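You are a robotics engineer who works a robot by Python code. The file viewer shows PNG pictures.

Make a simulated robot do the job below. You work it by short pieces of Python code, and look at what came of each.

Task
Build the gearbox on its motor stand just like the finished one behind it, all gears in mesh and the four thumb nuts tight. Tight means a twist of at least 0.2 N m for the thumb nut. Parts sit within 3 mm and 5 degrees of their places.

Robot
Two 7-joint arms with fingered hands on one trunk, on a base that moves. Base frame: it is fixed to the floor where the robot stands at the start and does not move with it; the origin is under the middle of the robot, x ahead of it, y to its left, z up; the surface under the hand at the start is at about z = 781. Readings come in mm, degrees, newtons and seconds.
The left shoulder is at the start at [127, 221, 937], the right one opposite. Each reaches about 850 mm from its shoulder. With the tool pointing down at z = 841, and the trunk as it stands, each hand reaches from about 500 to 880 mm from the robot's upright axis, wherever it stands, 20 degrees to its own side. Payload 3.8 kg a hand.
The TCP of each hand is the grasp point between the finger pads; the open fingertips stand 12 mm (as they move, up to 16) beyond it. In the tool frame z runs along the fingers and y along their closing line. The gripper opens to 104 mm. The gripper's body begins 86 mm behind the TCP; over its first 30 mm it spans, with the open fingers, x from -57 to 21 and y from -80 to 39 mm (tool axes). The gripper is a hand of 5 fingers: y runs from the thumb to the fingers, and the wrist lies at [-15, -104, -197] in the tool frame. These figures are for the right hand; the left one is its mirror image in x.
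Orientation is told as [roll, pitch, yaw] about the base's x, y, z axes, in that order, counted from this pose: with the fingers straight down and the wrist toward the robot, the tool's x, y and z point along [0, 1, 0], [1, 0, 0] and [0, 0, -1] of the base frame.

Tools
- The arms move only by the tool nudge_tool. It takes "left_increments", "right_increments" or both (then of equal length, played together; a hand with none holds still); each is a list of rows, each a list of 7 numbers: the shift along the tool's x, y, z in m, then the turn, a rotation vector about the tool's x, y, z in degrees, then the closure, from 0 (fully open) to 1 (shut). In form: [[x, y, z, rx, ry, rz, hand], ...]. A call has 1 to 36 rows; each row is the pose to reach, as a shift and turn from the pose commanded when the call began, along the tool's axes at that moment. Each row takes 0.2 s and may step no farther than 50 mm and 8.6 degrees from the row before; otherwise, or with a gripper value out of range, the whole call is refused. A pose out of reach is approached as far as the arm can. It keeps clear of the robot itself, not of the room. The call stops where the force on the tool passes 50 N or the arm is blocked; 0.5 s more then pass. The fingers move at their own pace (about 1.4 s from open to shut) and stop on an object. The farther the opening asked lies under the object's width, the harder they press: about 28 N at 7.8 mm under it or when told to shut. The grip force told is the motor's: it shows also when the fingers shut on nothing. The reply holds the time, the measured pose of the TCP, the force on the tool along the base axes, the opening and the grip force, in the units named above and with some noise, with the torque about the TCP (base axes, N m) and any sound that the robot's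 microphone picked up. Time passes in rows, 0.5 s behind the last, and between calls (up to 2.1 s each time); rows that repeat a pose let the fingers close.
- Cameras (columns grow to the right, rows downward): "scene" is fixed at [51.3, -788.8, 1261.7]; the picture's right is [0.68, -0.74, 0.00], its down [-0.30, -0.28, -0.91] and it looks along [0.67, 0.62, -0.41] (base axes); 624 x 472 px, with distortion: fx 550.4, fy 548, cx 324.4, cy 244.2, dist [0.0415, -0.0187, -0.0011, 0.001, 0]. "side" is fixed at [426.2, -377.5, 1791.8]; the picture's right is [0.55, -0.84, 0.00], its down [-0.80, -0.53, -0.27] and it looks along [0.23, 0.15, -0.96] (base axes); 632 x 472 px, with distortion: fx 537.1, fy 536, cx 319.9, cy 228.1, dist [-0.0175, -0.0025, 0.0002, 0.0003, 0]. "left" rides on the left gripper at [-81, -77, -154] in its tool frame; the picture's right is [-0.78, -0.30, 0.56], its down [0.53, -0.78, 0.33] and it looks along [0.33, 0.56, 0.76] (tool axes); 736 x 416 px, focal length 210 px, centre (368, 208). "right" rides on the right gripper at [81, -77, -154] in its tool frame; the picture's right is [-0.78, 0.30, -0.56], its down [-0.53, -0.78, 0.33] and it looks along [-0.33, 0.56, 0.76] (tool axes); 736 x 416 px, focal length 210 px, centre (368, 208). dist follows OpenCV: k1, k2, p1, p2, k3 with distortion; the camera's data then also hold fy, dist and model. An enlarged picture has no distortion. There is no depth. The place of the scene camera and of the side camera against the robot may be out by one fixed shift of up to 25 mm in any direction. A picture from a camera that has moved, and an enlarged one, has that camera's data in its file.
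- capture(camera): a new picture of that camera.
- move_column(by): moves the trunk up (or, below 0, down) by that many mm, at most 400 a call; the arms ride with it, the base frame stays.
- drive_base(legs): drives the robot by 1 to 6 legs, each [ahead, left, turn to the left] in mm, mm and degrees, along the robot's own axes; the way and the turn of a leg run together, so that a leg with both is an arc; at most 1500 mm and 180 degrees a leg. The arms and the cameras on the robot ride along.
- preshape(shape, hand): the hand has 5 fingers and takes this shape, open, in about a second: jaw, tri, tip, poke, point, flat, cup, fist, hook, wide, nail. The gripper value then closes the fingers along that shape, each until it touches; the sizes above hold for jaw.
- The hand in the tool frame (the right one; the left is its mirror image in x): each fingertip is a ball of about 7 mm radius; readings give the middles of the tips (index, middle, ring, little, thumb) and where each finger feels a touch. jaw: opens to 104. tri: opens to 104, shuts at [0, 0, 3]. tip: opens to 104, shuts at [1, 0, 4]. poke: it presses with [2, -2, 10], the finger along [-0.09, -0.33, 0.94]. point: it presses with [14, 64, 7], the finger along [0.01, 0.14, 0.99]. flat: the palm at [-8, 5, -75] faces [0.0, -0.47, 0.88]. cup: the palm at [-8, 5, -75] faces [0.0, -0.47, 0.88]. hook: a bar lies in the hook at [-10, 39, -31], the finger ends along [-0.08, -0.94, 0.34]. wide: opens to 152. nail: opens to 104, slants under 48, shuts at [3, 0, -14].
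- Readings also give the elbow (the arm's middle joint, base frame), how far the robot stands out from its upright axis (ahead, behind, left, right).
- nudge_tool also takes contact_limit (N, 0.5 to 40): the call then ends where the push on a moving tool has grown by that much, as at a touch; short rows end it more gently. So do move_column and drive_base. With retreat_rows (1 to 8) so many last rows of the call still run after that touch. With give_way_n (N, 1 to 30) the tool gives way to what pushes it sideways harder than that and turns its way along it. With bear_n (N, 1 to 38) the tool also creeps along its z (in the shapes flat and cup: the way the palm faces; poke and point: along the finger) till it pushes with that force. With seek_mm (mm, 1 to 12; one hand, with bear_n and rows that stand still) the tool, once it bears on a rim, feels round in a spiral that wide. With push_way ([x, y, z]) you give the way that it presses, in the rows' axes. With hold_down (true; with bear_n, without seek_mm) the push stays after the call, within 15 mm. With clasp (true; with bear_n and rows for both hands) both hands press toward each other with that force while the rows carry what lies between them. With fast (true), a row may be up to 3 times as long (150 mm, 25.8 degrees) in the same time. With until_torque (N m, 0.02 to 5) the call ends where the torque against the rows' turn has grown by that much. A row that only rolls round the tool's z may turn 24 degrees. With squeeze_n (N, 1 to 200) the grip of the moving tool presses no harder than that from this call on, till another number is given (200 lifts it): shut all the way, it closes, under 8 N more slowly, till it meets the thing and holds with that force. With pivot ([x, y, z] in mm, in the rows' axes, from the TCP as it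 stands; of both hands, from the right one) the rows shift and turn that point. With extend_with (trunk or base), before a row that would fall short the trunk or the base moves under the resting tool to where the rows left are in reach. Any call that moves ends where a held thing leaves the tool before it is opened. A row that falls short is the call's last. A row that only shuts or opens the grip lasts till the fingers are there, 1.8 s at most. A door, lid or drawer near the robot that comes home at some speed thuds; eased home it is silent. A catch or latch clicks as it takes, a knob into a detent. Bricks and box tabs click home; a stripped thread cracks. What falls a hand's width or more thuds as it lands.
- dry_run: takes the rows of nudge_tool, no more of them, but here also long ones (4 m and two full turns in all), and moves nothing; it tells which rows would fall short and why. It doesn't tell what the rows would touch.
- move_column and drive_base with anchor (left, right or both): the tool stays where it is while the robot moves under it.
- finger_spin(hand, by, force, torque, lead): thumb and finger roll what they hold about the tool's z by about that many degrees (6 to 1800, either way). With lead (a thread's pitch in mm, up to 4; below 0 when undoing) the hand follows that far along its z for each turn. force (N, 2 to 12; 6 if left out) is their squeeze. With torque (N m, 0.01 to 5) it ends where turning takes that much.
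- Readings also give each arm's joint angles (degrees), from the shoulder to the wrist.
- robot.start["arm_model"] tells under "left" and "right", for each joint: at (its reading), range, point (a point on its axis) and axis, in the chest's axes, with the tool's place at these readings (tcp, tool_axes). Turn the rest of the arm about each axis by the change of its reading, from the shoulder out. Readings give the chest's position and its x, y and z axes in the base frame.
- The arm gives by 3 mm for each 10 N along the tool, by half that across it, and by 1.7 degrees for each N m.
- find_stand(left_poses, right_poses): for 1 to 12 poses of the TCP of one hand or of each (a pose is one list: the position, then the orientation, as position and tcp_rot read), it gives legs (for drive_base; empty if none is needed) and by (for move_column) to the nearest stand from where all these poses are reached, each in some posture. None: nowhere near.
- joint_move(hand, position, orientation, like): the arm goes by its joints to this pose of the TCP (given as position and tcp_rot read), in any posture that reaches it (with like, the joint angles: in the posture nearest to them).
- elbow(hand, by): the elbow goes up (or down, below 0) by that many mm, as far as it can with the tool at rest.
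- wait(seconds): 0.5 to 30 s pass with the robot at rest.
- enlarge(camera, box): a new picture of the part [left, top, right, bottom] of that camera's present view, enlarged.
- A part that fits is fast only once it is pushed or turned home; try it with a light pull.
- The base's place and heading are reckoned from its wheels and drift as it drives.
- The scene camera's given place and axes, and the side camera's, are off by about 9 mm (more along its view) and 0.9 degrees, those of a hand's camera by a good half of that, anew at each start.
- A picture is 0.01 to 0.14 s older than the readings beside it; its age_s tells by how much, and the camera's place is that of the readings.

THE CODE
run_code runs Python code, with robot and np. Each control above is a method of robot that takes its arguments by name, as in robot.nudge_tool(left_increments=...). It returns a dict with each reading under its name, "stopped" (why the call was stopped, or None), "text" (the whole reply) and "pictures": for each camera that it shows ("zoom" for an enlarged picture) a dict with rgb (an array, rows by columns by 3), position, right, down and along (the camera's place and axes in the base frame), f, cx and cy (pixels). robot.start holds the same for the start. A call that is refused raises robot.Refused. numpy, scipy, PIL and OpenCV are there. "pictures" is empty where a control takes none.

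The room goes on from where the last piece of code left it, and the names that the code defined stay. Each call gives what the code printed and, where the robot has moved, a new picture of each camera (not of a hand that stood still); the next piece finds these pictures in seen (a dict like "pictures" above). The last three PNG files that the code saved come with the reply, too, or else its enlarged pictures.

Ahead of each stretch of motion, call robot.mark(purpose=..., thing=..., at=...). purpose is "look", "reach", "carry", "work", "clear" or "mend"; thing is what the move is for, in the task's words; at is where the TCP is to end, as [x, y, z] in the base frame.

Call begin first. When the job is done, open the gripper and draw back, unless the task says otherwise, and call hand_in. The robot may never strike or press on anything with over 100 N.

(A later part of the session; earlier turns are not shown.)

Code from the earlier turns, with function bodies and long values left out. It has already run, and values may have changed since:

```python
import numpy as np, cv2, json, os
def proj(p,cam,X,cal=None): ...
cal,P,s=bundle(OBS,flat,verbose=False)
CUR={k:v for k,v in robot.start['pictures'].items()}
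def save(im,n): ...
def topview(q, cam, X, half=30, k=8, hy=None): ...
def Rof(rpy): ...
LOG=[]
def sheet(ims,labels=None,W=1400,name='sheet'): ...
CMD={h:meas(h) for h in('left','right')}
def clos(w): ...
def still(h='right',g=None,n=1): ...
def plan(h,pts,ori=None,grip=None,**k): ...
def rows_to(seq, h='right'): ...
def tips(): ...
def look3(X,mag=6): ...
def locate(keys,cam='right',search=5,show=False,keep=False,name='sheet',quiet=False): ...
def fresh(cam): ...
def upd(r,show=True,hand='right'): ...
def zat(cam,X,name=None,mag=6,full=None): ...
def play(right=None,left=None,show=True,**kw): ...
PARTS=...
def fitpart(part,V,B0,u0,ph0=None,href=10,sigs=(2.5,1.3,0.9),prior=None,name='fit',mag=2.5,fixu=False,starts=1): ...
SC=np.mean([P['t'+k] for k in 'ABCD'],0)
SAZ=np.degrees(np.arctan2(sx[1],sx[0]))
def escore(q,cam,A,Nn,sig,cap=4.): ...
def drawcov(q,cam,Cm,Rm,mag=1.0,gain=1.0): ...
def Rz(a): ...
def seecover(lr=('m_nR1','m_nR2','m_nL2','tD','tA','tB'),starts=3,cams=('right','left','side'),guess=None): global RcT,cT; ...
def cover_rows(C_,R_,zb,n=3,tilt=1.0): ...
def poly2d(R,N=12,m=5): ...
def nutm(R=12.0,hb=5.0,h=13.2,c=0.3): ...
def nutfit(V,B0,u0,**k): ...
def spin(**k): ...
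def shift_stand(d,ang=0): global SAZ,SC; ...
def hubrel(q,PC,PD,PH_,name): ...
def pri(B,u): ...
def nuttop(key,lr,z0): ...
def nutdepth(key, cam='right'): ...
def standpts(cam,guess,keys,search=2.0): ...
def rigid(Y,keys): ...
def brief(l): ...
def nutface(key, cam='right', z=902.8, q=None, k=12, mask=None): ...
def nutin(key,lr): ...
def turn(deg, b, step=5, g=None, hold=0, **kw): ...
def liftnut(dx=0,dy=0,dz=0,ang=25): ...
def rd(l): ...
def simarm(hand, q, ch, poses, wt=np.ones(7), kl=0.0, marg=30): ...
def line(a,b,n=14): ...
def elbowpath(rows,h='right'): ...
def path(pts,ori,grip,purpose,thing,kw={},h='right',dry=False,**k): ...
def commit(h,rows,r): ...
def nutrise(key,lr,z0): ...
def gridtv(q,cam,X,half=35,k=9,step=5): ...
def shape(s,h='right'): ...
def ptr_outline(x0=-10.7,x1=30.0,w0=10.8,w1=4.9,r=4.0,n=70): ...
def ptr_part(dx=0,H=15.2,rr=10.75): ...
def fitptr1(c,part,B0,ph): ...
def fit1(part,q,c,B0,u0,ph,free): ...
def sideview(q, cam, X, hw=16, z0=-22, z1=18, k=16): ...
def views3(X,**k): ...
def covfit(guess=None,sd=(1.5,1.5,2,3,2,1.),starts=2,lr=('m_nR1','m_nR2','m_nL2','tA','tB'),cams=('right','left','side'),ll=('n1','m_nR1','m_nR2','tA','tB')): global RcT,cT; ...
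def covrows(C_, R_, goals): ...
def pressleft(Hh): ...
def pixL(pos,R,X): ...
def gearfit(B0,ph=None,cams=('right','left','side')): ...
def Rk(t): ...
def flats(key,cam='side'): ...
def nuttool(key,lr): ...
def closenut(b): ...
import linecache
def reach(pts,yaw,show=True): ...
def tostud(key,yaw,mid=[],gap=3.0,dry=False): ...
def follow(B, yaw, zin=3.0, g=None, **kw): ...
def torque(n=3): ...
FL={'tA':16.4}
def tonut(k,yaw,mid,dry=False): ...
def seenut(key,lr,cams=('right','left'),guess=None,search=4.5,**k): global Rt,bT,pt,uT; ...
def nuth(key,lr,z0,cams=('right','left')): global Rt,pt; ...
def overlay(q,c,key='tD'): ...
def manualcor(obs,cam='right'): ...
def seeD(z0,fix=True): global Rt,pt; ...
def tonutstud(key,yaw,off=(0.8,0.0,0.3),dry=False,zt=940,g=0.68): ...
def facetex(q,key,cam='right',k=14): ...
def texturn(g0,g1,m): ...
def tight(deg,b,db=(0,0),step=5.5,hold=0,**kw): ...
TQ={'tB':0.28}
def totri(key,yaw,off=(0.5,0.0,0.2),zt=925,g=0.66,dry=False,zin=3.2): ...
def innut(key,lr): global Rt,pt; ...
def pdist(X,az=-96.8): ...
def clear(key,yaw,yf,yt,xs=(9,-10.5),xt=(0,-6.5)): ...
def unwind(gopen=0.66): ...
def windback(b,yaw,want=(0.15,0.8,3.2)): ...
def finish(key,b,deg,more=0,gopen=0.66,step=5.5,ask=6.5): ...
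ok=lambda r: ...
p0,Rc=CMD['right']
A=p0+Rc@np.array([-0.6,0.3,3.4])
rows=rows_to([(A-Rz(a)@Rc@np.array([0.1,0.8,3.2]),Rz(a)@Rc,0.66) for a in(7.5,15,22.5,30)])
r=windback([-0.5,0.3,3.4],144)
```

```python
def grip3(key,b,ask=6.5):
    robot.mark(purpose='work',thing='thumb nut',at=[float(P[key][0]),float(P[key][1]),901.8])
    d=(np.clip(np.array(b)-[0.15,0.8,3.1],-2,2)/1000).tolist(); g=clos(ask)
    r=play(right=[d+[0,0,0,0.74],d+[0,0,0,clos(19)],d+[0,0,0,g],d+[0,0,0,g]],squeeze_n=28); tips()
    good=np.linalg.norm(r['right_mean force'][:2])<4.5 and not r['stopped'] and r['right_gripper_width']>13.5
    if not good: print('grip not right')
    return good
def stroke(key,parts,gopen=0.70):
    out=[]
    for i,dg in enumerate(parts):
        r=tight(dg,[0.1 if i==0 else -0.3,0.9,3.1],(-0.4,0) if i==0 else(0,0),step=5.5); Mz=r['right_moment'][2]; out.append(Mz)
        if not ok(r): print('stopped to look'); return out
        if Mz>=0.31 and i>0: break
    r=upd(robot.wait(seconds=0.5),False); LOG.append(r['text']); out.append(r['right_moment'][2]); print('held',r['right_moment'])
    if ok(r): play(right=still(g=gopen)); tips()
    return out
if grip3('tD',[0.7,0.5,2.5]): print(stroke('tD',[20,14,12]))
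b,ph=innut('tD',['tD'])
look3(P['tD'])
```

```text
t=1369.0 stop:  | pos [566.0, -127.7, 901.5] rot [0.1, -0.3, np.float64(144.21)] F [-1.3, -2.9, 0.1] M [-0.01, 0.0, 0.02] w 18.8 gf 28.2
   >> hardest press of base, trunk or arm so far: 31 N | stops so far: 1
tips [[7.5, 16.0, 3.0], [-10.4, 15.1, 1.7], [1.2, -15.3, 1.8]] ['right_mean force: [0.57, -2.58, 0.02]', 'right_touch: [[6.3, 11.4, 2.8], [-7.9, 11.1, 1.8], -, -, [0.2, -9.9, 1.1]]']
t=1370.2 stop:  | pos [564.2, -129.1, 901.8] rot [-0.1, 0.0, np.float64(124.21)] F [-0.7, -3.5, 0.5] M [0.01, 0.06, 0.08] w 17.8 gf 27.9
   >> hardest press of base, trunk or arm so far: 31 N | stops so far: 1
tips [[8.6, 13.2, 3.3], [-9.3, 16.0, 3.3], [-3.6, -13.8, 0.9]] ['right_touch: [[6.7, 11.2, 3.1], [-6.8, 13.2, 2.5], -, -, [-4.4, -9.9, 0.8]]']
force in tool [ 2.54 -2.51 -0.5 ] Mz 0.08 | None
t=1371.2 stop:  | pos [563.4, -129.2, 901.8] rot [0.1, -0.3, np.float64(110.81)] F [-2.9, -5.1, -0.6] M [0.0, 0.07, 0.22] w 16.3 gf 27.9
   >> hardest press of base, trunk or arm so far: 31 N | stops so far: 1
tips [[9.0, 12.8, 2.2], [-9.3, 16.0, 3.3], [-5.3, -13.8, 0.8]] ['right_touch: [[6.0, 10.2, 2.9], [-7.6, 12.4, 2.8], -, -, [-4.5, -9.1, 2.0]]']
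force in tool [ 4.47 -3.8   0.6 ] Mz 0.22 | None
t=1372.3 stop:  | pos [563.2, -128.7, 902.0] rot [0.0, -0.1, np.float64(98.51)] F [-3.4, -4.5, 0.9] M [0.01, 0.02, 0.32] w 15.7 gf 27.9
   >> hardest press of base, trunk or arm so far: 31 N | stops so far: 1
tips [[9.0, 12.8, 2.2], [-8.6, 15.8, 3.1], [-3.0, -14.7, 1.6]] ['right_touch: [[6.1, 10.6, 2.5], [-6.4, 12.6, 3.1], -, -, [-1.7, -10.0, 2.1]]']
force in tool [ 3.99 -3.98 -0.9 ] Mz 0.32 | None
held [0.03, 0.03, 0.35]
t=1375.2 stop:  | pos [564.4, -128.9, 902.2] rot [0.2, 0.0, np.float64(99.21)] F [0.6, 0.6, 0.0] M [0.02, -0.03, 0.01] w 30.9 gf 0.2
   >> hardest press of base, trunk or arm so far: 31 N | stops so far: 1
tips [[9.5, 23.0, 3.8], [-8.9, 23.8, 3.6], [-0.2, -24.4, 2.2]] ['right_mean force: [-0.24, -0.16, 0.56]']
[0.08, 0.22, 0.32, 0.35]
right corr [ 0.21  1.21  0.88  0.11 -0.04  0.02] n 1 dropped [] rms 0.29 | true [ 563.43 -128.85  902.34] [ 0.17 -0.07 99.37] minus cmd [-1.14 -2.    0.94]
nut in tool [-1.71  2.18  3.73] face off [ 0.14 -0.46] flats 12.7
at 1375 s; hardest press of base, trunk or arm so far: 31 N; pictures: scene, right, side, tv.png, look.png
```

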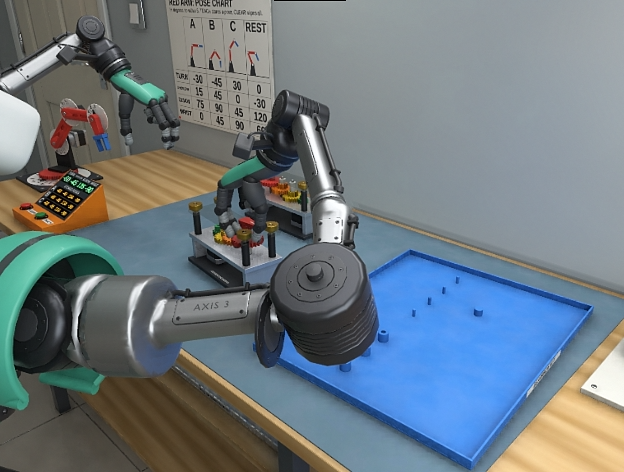

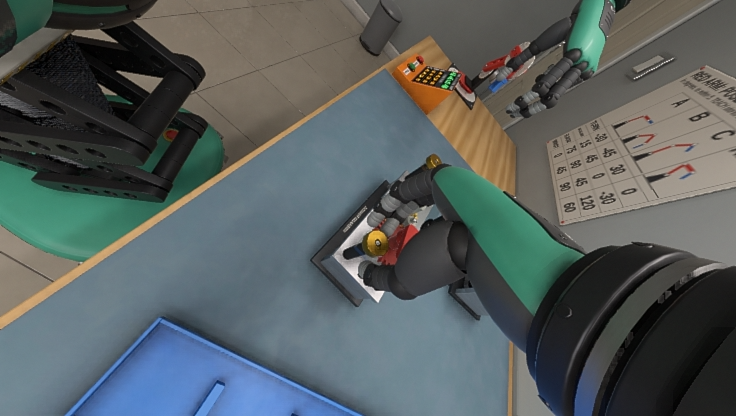

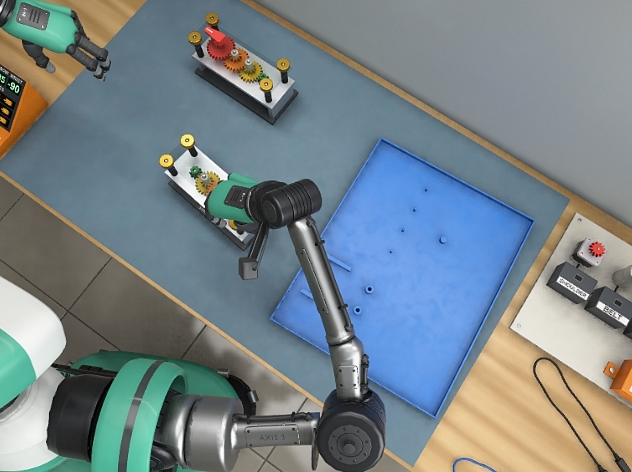

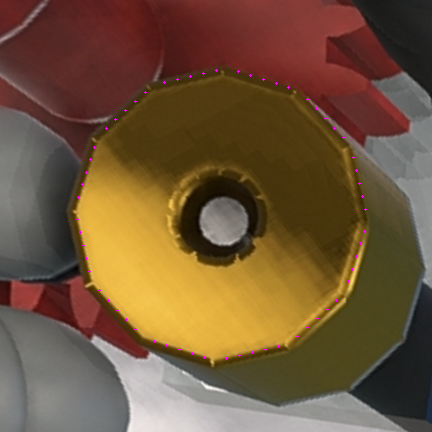

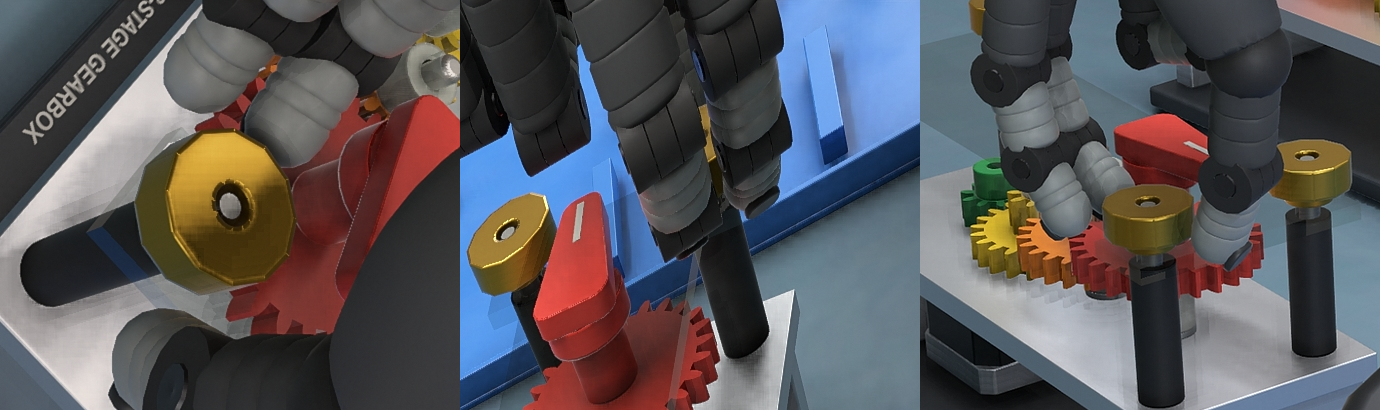

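```python
FL['tD']=12.7; TQ['tD']=0.33
r=totri('tB',88,zt=936,off=(0.5,0.0,0.3),zin=3.4)
b,ph=innut('tB',['tB','x1','x2'])
```

```text
elbow: nearest the table [ 399. -458.  974.] gap 192 | end [ 454. -355. 1064.] q [-15. 128.  58. 102. 135. -59. -25.] margin 18
t=1378.1 stop:  | pos [588.5, 40.5, 901.4] rot [-0.1, -0.1, np.float64(88.11)] F [-0.2, 0.2, 0.1] M [0.02, -0.03, 0.01] w 33.8 gf 0.1
   >> hardest press of base, trunk or arm so far: 31 N | stops so far: 1
tips [[8.5, 23.7, 4.3], [-8.6, 24.3, 3.4], [-0.1, -25.2, 2.1]] []
elbow [450.2, -358.4, 1071.7]
right corr [-0.09  1.29  0.11  0.08 -0.    0.07] n 3 dropped [] rms 0.12 | true [589.68  40.93 901.55] [-0.18 -0.06 88.12] minus cmd [ 0.87 -0.26 -0.15]
nut in tool [0.54 1.14 2.95] face off [0.19 0.09] flats 3.9
at 1378 s; hardest press of base, trunk or arm so far: 31 N; pictures: scene, right, side, tv.png
```

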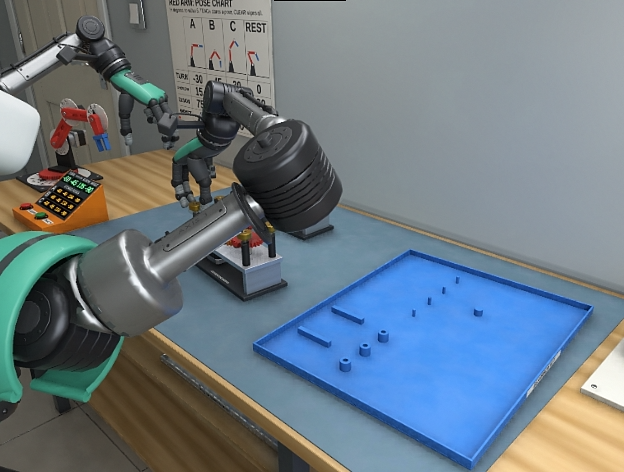

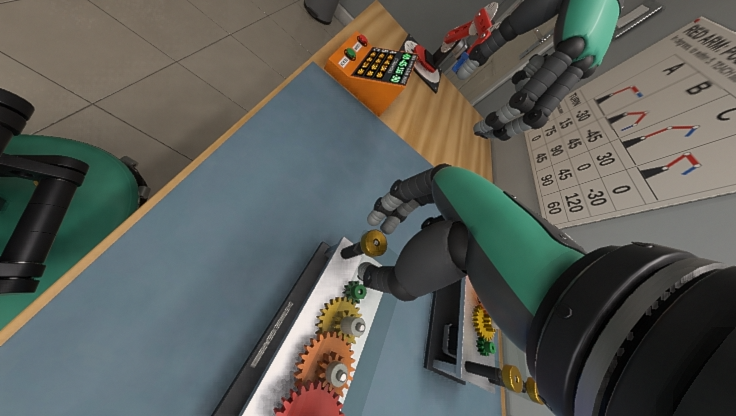

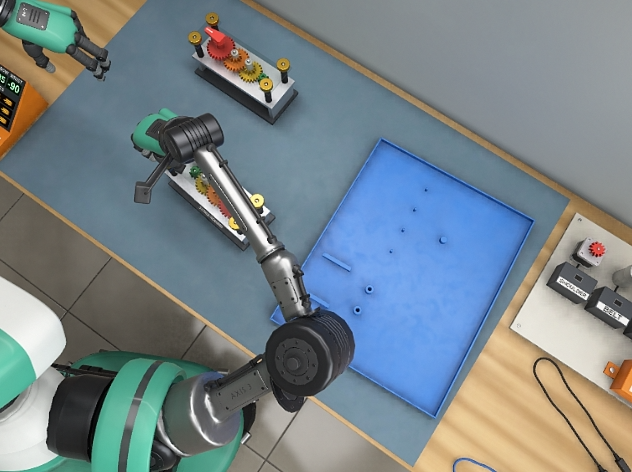

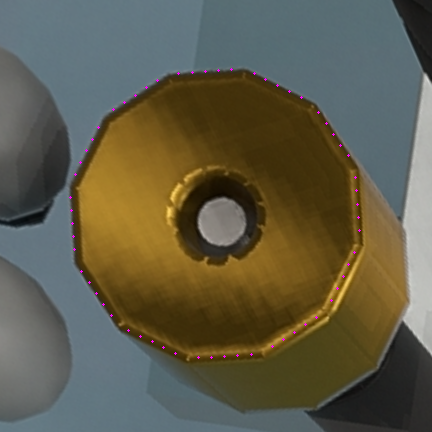

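```python
if grip3('tB',[0.4,1.2,2.95]): print(stroke('tB',[32,12],gopen=0.66))
b,ph=innut('tB',['tB','x1','x2'])
print([l for x in LOG[-60:] for l in x.split('\n') if l.startswith('heard')])
```

```text
t=1379.8 stop:  | pos [587.0, 40.9, 901.5] rot [-0.2, -0.1, np.float64(88.21)] F [-2.8, -1.7, 0.3] M [0.0, -0.04, 0.0] w 17.8 gf 27.9
   >> hardest press of base, trunk or arm so far: 31 N | stops so far: 1
tips [[8.4, 15.3, 2.7], [-9.6, 16.2, 3.0], [1.0, -14.6, 2.3]] ['right_mean force: [-1.97, -1.96, 0.08]', 'right_touch: [[6.5, 11.5, 2.9], [-6.6, 12.0, 2.7], -, -, [0.4, -10.4, 2.0]]']
t=1381.4 stop:  | pos [585.9, 40.9, 901.7] rot [0.1, -0.3, np.float64(56.61)] F [-7.8, 0.8, 0.5] M [0.05, 0.01, 0.22] w 16.2 gf 28.1
   >> hardest press of base, trunk or arm so far: 31 N | stops so far: 1
tips [[9.1, 12.3, 2.4], [-9.8, 15.7, 2.5], [-6.0, -13.0, 0.2]] ['right_touch: [[6.3, 9.7, 2.5], [-7.8, 13.2, 3.1], -, -, [-4.8, -8.5, 1.6]]']
force in tool [ 6.91 -3.7  -0.5 ] Mz 0.22 | None
t=1382.5 stop:  | pos [585.7, 41.3, 901.7] rot [0.0, -0.5, np.float64(44.81)] F [-6.5, 1.8, 0.5] M [0.04, 0.05, 0.35] w 16.3 gf 27.7
   >> hardest press of base, trunk or arm so far: 31 N | stops so far: 1
tips [[8.8, 12.9, 3.1], [-8.7, 17.3, 3.0], [-4.3, -13.9, 0.6]] ['right_touch: [[6.0, 11.4, 3.0], [-6.1, 12.9, 3.5], -, -, [-3.2, -8.5, 0.7]]']
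force in tool [ 5.81 -3.43 -0.5 ] Mz 0.35 | None
held [0.07, 0.04, 0.4]
t=1385.9 stop:  | pos [585.7, 41.3, 901.5] rot [0.1, -0.5, np.float64(45.51)] F [0.7, 0.3, 0.7] M [-0.03, 0.02, -0.01] w 35.5 gf 0.0
   >> hardest press of base, trunk or arm so far: 31 N | stops so far: 1
tips [[8.8, 24.6, 3.5], [-9.3, 24.5, 3.8], [0.3, -25.8, 2.4]] ['right_mean force: [1.16, 5.57, 1.79]']
[0.22, 0.35, 0.4]
right corr [ 3.21  0.86 -0.9   0.43 -0.09 -0.22] n 3 dropped [] rms 2.29 | true [589.45  42.07 902.17] [ 0.39 -0.95 45.35] minus cmd [ 1.8  -0.02  0.32]
nut in tool [ 0.18 -0.23  3.57] face off [-1.58 -1.04] flats 22.0
[]
at 1386 s; hardest press of base, trunk or arm so far: 31 N; pictures: scene, right, side, tv.png
```

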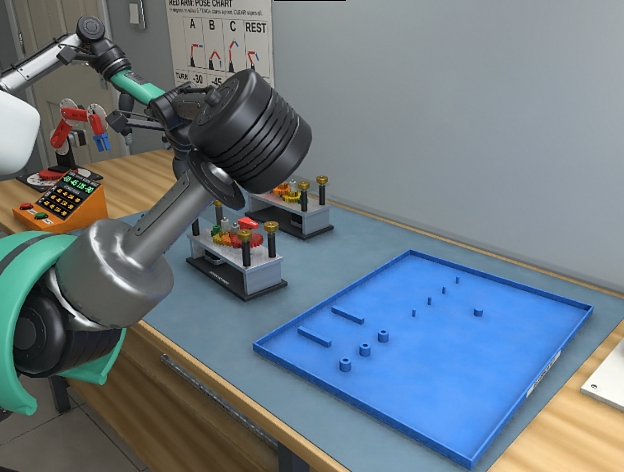

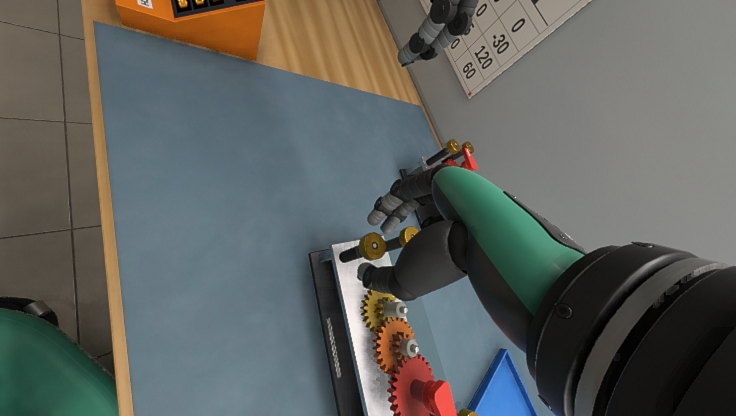

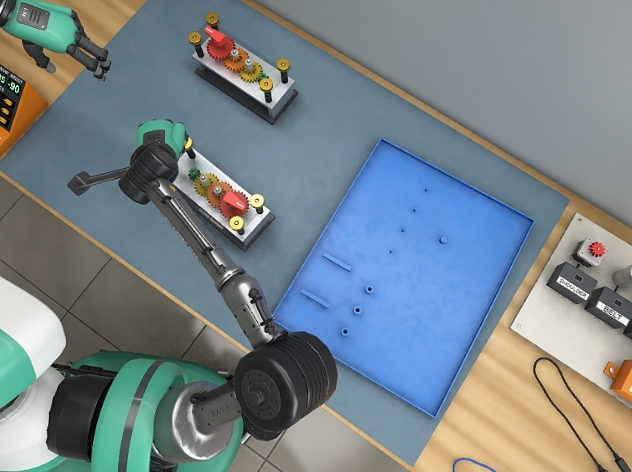

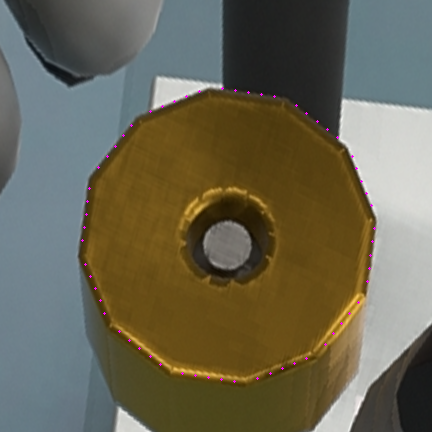

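```python
TQ['tB']=0.37
p0=CMD['right'][0]
r=path([[p0[0]-1,p0[1]-0.5,965],[650,-175,968]],Rof([0,0,35]),0.55,'clear','gearbox',ospan=(.2,1),gspan=(.2,1),acc=7,v=36,blend=28)
locate(['m_nR1','m_nR2','m_nL2'],search=4,show=True)
locate(['m_nR1','m_nR2'],cam='left',search=3)
G={k:P[k]+[-dx,-0.5,0] for k,dx in(('tA',4),('tB',4),('tC',0),('tD',0),('x1',2.5),('x2',2))}
Y,ims=standpts('right',G,list(G),3.0); print('right',rigid(Y,['tA','tB','tC','tD']))
Yl,ims2=standpts('left',G,['tA','tB','x1','x2'],3.0); print('left',rigid(Yl,['tA','tB']))
sheet(ims+ims2,W=1500,name='t1')
```

```text
elbow: nearest the table [ 380. -463. 1006.] gap 224 | end [ 380. -463. 1006.] q [ 23. 103.  37. 108. 105. -81.  15.] margin 12
t=1389.0 stop:  | pos [651.2, -175.1, 969.4] rot [0.0, 0.2, np.float64(35.21)] F [1.2, 0.1, 0.1] M [0.0, 0.02, 0.01] w 45.3 gf 0.1
   >> hardest press of base, trunk or arm so far: 31 N | stops so far: 1
tips [[9.8, 29.7, 3.7], [-8.8, 29.6, 4.6], [0.8, -31.4, 3.1]] []
elbow [377.7, -457.4, 1010.5]
right corr [ 0.35  0.    0.3   0.04 -0.07 -0.05] n 3 dropped [] rms 0.17 | true [ 648.94 -176.28  969.23] [ 0.18  0.17 35.1 ] minus cmd [-1.06 -1.28  1.23]
left corr [ 0.24  0.28 -0.02  0.03 -0.02  0.06] n 2 dropped [] rms 0.11
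right (array([-3.79, -0.67]), np.float64(1.7423096852475386), np.float64(1.0018726572853978), {'tA': array([0.22, 0.18]), 'tB': array([-0.15,  0.07]), 'tC': array([ 0.1 , -0.07]), 'tD': array([-0.17, -0.18]), 'x1': array([ 0.16, -0.41]), 'x2': array([ 0.19, -0.54])})
left (array([-2.6 , -0.79]), np.float64(1.8654075408700375), np.float64(1.0048278557169257), {'tA': array([ 0.12, -0.01]), 'tB': array([-0.12,  0.01]), 'x1': array([-0.41, -0.15]), 'x2': array([-0.24, -0.4 ])})
at 1389 s; hardest press of base, trunk or arm so far: 31 N; pictures: scene, right, side, sheet.png, t1.png
```

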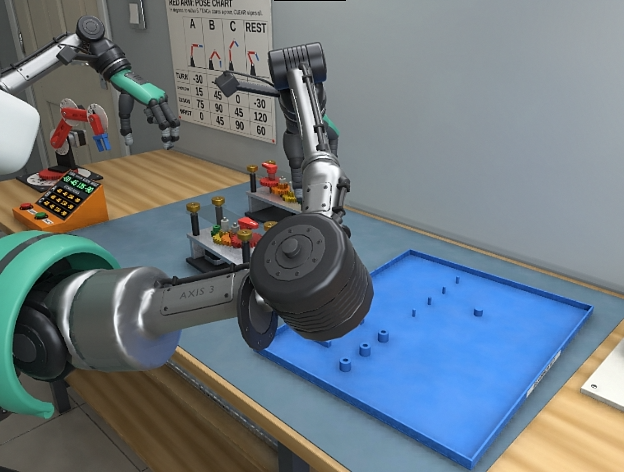

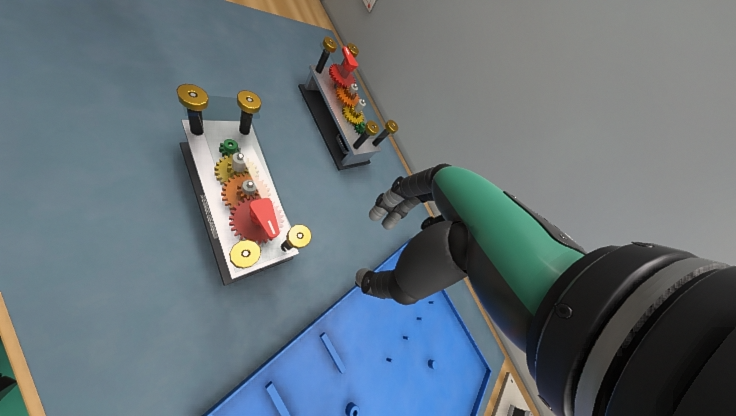

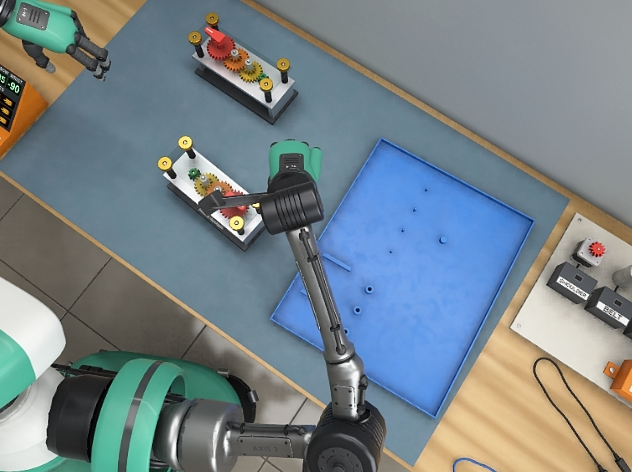

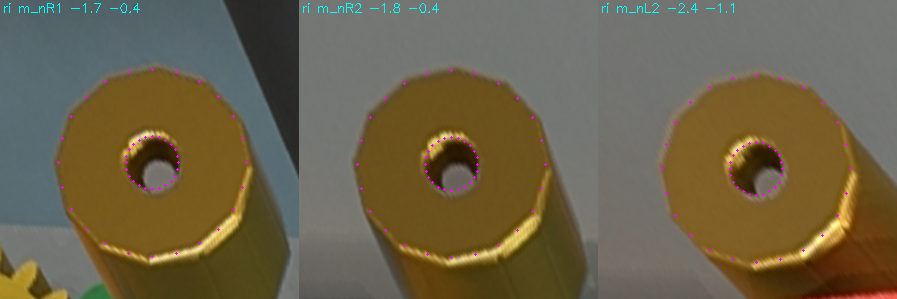

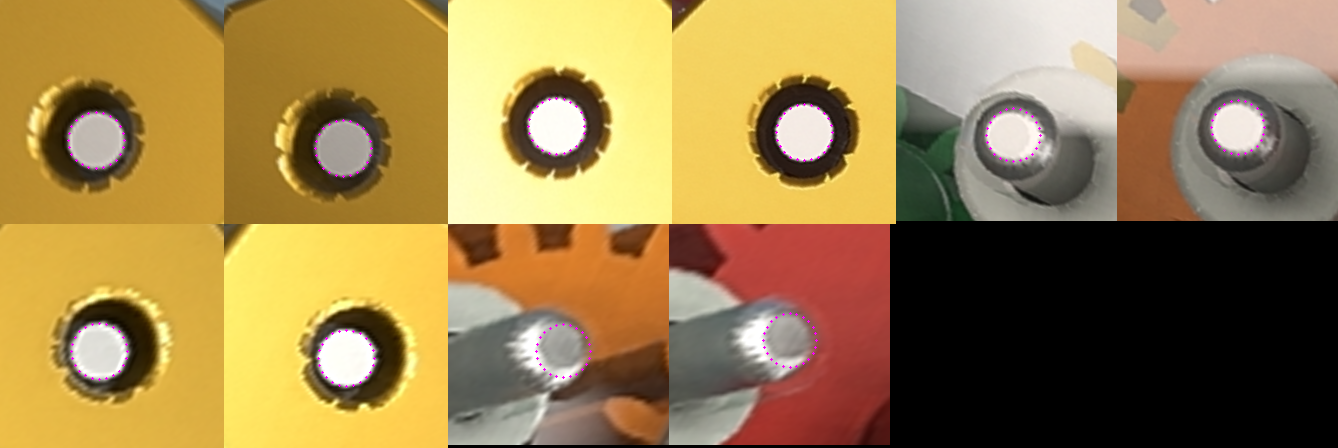

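```python
print('sounds since the redo:',[(l.split('\n')[0],[x for x in l.split('\n') if x.startswith('heard')]) for l in LOG if 'heard' in l and float(l.split('\n')[0].split(': ')[1])>700])
shift_stand((-3.1,-0.7),1.78); print(SC,SAZ)
locate(['tA','tB','tC','tD','x1','x2'],search=2); locate(['tA','tB','x1','x2','m_nR1'],cam='left',search=2)
ims=[]
for k in('tA','tB','tC','tD'):
    Yn,ph2,rr,vis=nutface(k); ims.append(cv2.resize(vis,(330,330)))
    V=[(zat(c,P[k]),c) for c in('right','left')]; pr=lambda B,u:1.5*np.sum((B[:2]-P[k][:2])**2)/0.4**2
    B_,u_,p_=nutfit(V,np.array([*P[k][:2],889.8]),np.array([0,0,1.]),fixu=True,prior=pr)
    print(k,'flats on the stand %.1f (was %.1f)'%((ph2-1.78)%30,FL[k]),'top z %.2f'%(B_[2]+13))
save(np.hstack(ims),'tv')
q=zat('right',SC*[1,1,0]+[0,0,880],mag=1.9); save(q['rgb'],'t1')
```

```text
sounds since the redo: [('clock: 893.8', ['heard: snap']), ('clock: 925.0', ['heard: snap'])]
[599.43 -46.5  901.91] -96.5453039685697
right corr [ 1.23  0.4   0.08  0.   -0.05 -0.02] n 6 dropped [] rms 1.06 | true [ 649.78 -175.93  968.98] [ 0.16  0.21 35.13] minus cmd [-0.22 -0.93  0.98]
left corr [-0.04  0.06 -0.2   0.05 -0.05  0.08] n 5 dropped [] rms 0.49
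tA flats on the stand 13.9 (was 13.8) top z 902.45
tB flats on the stand 20.4 (was 1.8) top z 902.50
tC flats on the stand 10.3 (was 9.9) top z 902.20
tD flats on the stand 12.8 (was 12.7) top z 902.20
at 1389 s; hardest press of base, trunk or arm so far: 31 N; pictures: fit.png, tv.png, t1.png
```

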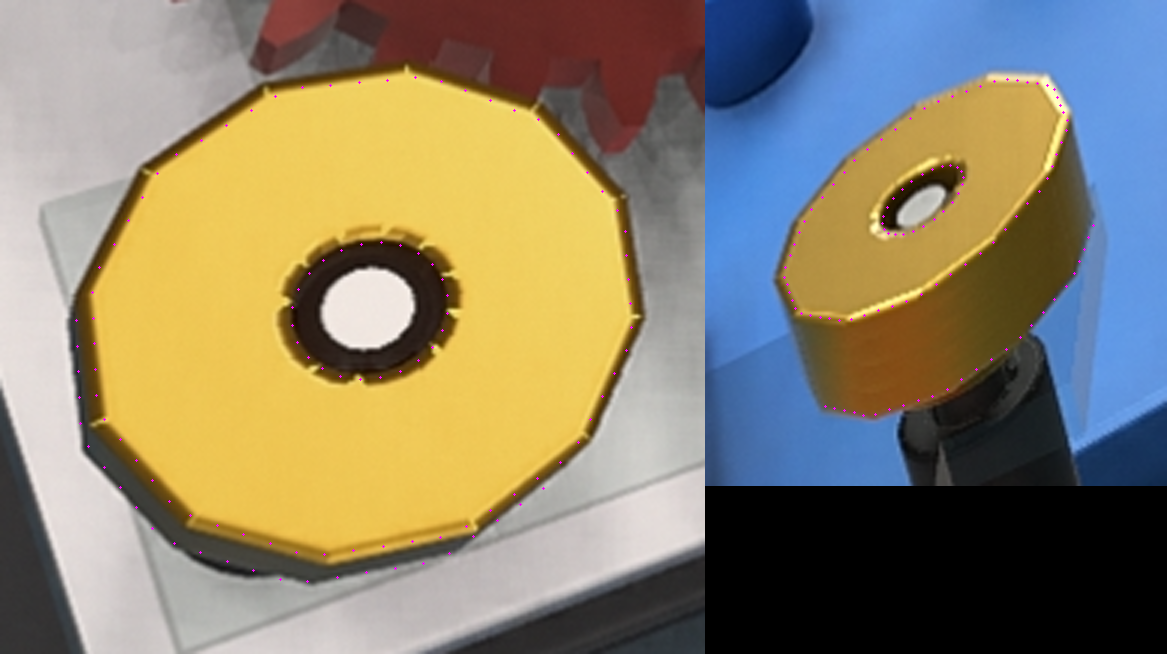

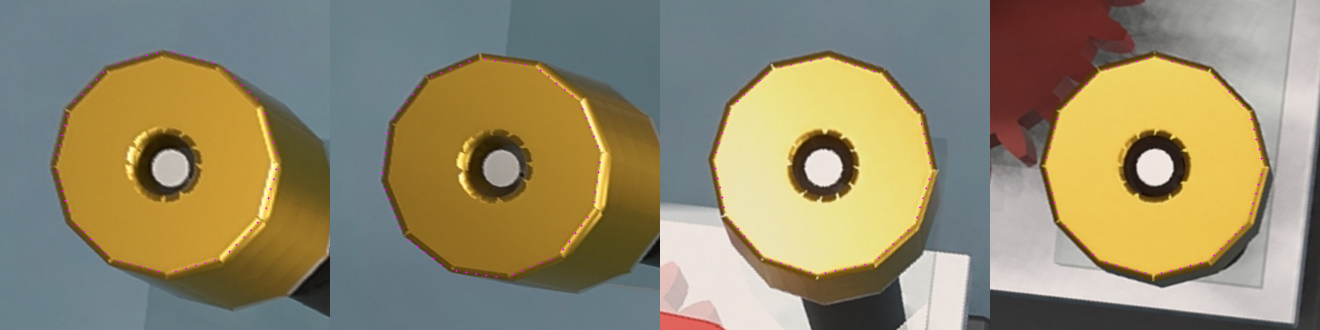

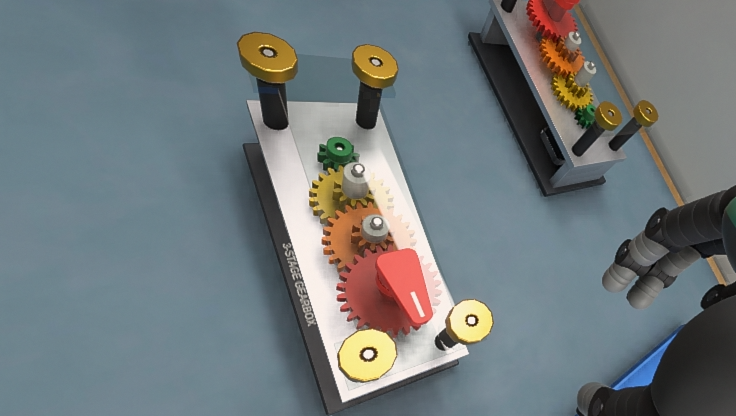

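```python
V=[(zat(c,P['rt']+[0,-10,3],mag=m),c) for c,m in(('right',5),('left',6))]
Bp,up,php=fitpart(PARTS['ptr'],V,np.array([P['rt'][0],P['rt'][1],891.0]),np.array([0,0,1.]),[-95.],href=15,mag=2)
print('pointer base',Bp,'minus hub',(Bp-P['rt'])[:2],'top %.2f'%(Bp[2]+15),'u',up*100,'azimuth',php,'stand',SAZ)
# model: pointer against its own stand
Lm=(P['m_nL1']+P['m_nL2'])/2; Rm=(P['m_nR1']+P['m_nR2'])/2; print('model stand azimuth',np.degrees(np.arctan2(*(Lm-Rm)[[1,0]])),'model stripe',np.degrees(np.arctan2(*(P['m_pw1']-P['m_pw2'])[[1,0]])))
fresh('side'); q=zat('side',(P['m_pw1']+P['m_pw2'])/2,mag=6); a=topview(q,'side',np.array([843,125,906.]),45,6)
q=zat('right',P['rt'],mag=3); b_=topview(q,'right',np.array([P['rt'][0]-2,P['rt'][1]-15,906.]),45,6)
save(np.hstack([a[::-1,::-1],b_]),'tv')
ims=[]
for X in((P['mt']+P['h1'])/2,(P['h1']+P['h2'])/2,(P['h2']+P['h3'])/2):
    X=np.array([X[0],X[1],858.])
    for c in('right','left'):
        q=zat(c,X,mag=6); u_,v_=proj(q,c,X); H,W=q['rgb'].shape[:2]; x0=int(np.clip(u_-230,0,W-460)); y0=int(np.clip(v_-190,0,H-380)); ims.append(q['rgb'][y0:y0+380,x0:x0+460])
save(np.vstack([np.hstack(ims[0::2]),np.hstack(ims[1::2])]),'t1')
```

```text
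pointer base [593.6  -94.89 890.94] minus hub [-0.24  0.19] top 905.94 u [ 1.8   0.14 99.98] azimuth [np.float64(267.47271692817935)] stand -96.5453039685697
model stand azimuth 87.4138369894119 model stripe 86.27370776660632
at 1389 s; hardest press of base, trunk or arm so far: 31 N; pictures: fit.png, tv.png, t1.png
```

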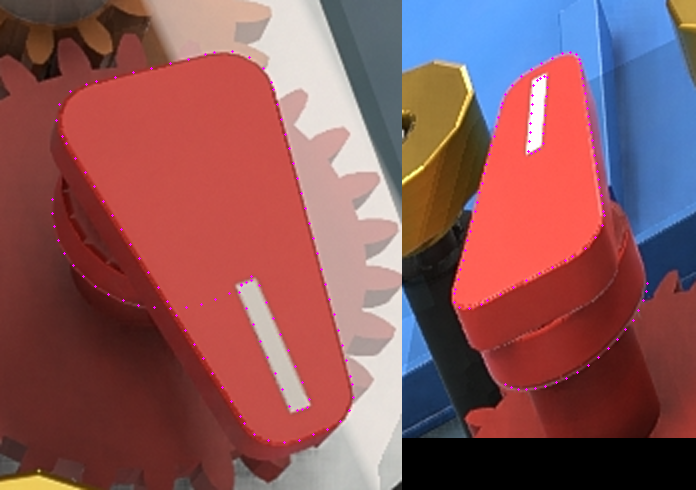

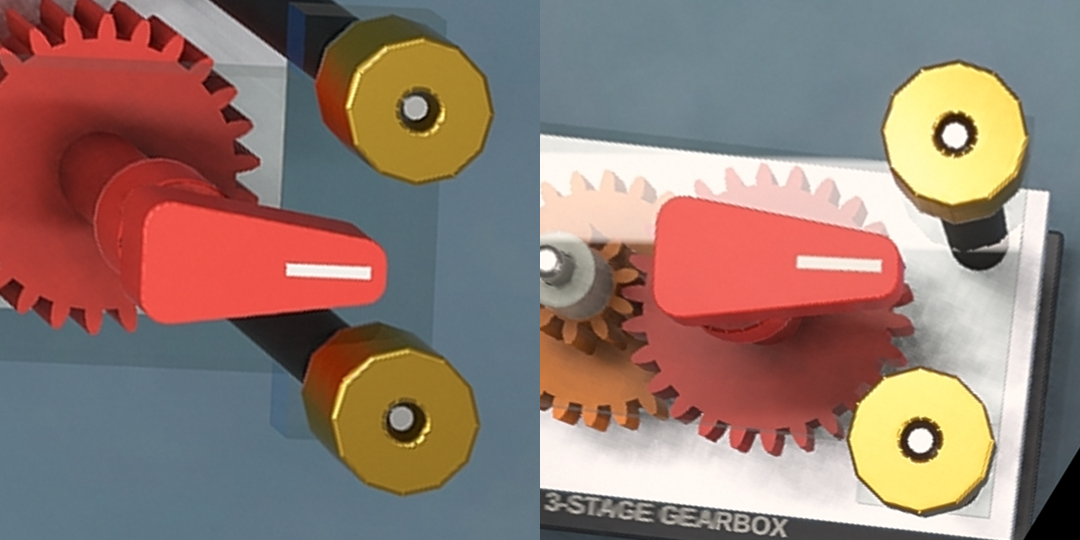

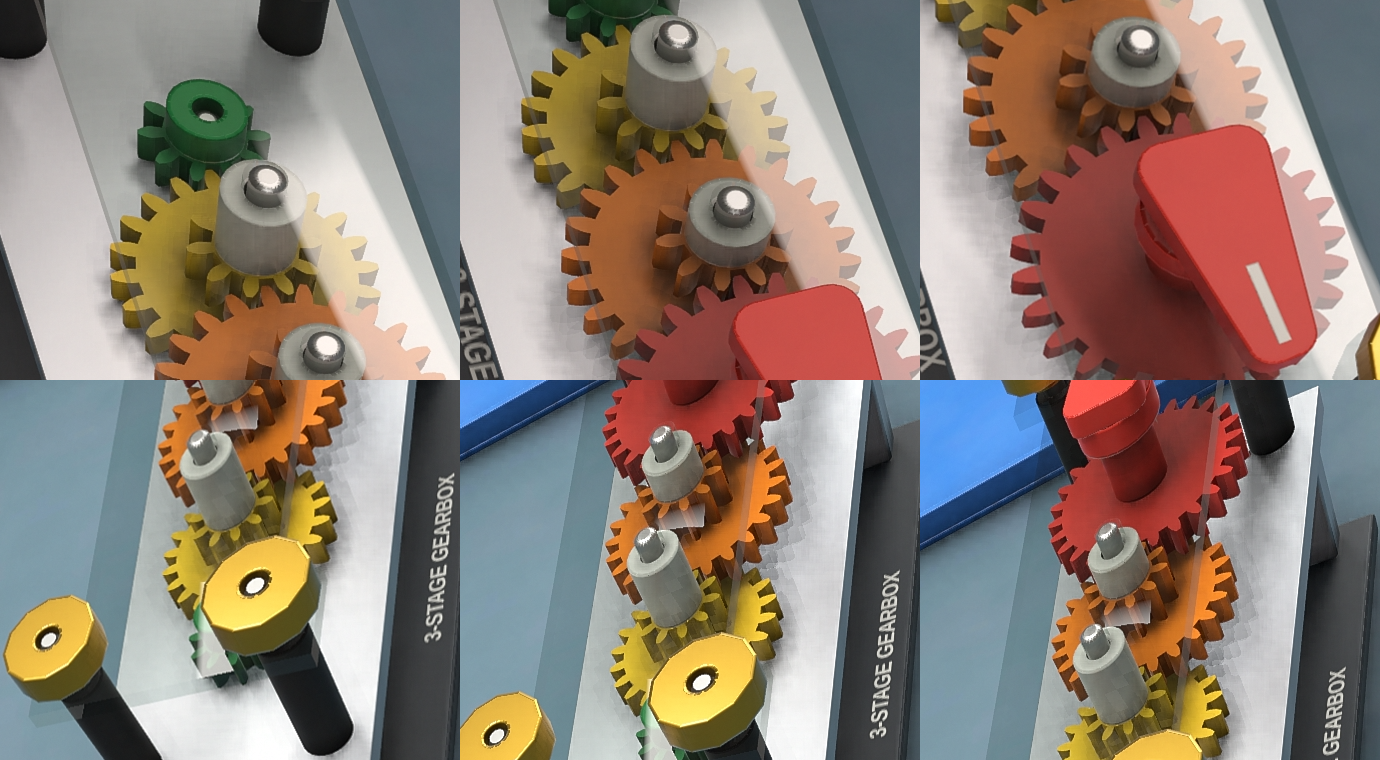

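```python
def stripe(q,cam,X,az,k=20):
    im=topview(q,cam,X,14,k).astype(float); w=np.clip(im[...,1]+im[...,2]-2*np.median(im[...,1][im[...,0]>im[...,1]*1.8])-60,0,None)
    n=im.shape[0]; c0=n/2-.5; rr,cc=np.mgrid[:n,:n]; x=(c0-rr)/k; y=(c0-cc)/k
    s=x*np.cos(np.radians(az))+y*np.sin(np.radians(az)); t=-x*np.sin(np.radians(az))+y*np.cos(np.radians(az))
    m=(abs(s)<5.5)&(abs(t)<2.8); w=w*m; S=[];Tt=[]
    for s0 in np.arange(-5,5.1,1):
        mm=abs(s-s0)<.5; S.append((w*mm*s).sum()/(w*mm).sum()); Tt.append((w*mm*t).sum()/(w*mm).sum())
    a,b=np.polyfit(S,Tt,1); cen=X[:2]+b*np.array([-np.sin(np.radians(az)),np.cos(np.radians(az))]); return az+np.degrees(np.arctan(a)),cen,im.astype(np.uint8)
for cam in('right','right','right','left','side'):
    fresh(cam) if cam=='side' else locate(['tA','tB','tC','tD','x1','x2'] if cam=='right' else['tA','tB','x1','x2','m_nR1'],cam=cam,search=2,quiet=True)
    X=np.array([*(Bp[:2]+20.2*np.array([np.cos(np.radians(-92.5)),np.sin(np.radians(-92.5))])),906.])
    a,cen,im=stripe(zat(cam,X),cam,X,-92.5)
    s=''
    if cam=='right':
        Y,_=standpts('right',P,['tA','tB','tC','tD'],1.5); v=(Y['tC']+Y['tD']-Y['tA']-Y['tB'])[:2]; az=np.degrees(np.arctan2(v[1],v[0])); s='stand %.2f diff %.2f'%(az,a-az)
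        Bq,uq,pq=fitpart(PARTS['ptr'],[(zat('right',P['rt']+[0,-10,3],mag=5),'right')],Bp,np.array([0,0,1.]),[-92.5],href=15,mag=2,prior=lambda B,u:20*(B[2]-891)**2,fixu=True); s+=' outline diff %.2f'%(pq[0]-360-az if pq[0]>0 else pq[0]-az)
    print(cam,'stripe %.2f'%a,s)
# the model, in the right camera and the side camera
for cam in('right','side'):
    X=(P['m_pw1']+P['m_pw2'])/2; X[2]=906; a,cen,im2=stripe(zat(cam,X),cam,X,87.0); print('model',cam,'stripe %.2f'%a)
save(np.hstack([im,im2]),'tv')
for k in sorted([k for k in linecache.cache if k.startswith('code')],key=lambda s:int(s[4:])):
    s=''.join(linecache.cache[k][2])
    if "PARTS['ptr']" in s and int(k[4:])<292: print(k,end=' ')
```

```text
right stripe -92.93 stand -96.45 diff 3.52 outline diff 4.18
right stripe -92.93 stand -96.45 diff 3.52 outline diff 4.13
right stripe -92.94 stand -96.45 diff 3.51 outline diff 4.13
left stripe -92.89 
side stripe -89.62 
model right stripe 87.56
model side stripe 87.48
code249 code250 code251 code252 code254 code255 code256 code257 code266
at 1389 s; hardest press of base, trunk or arm so far: 31 N; pictures: fit.png, tv.png
```

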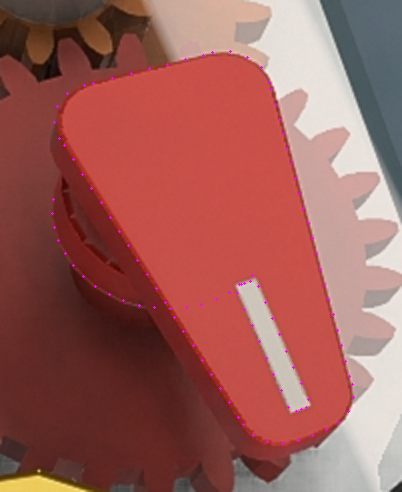

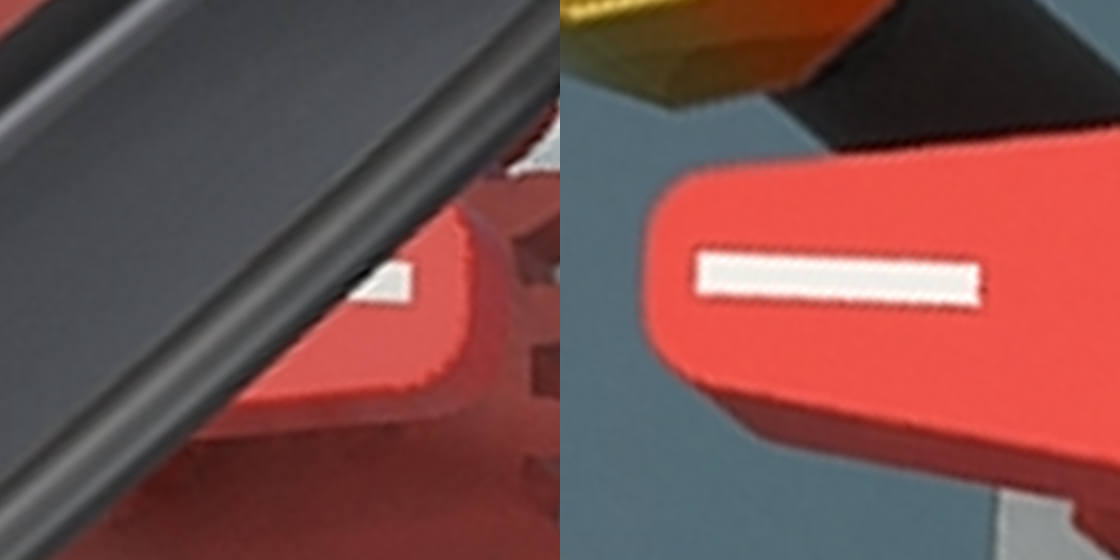

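```python
p0=CMD['right'][0]; t=np.array([640,-290,1000.])
rows=plan('right',[t],Rof([0,0,25]),0.0,v=36,acc=9); print(robot.dry_run(right_increments=rows)['text'][:40]); assert elbowpath(rows)>100
robot.mark(purpose='clear',thing='gearbox',at=t.tolist())
r=play(right=rows,left=[[0,0,0,0,0,0,0.0]]*len(rows))
fresh('side'); fresh('scene')
a=np.asarray(robot.start['pictures']['side']['rgb']); b_=CUR['side']['rgb']
save(np.hstack([a,b_]),'t1')
q=zat('side',np.array([720,10,860.]),mag=2.6); save(q['rgb'],'t2')
q=zat('scene',np.array([690,0,860.]),mag=3.4); save(q['rgb'],'t3')
print([x for x in r['text'].split('\n') if 'heard' in x or 'hardest' in x or 'gripper_width' in x])
```

```text
every row is in reach
right fingertips a
elbow: nearest the table [ 376. -477.  955.] gap 173 | end [ 376. -477.  955.] q [  34.   91.   40.  102.   94. -101.   13.] margin 14
t=1391.2 stop:  | pos [640.1, -290.4, 999.5] rot [0.4, -0.2, np.float64(25.21)] F [-0.4, 0.2, 0.1] M [0.01, -0.01, -0.01] w 100.6 gf 0.1
   >> hardest press of base, trunk or arm so far: 31 N | stops so far: 1
['left_gripper_width: 95.6', 'right_gripper_width: 100.6', 'hardest press of base, trunk or arm so far: 31 N']
at 1392 s; hardest press of base, trunk or arm so far: 31 N; pictures: scene, right, left, side, t1.png, t2.png, t3.png
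```

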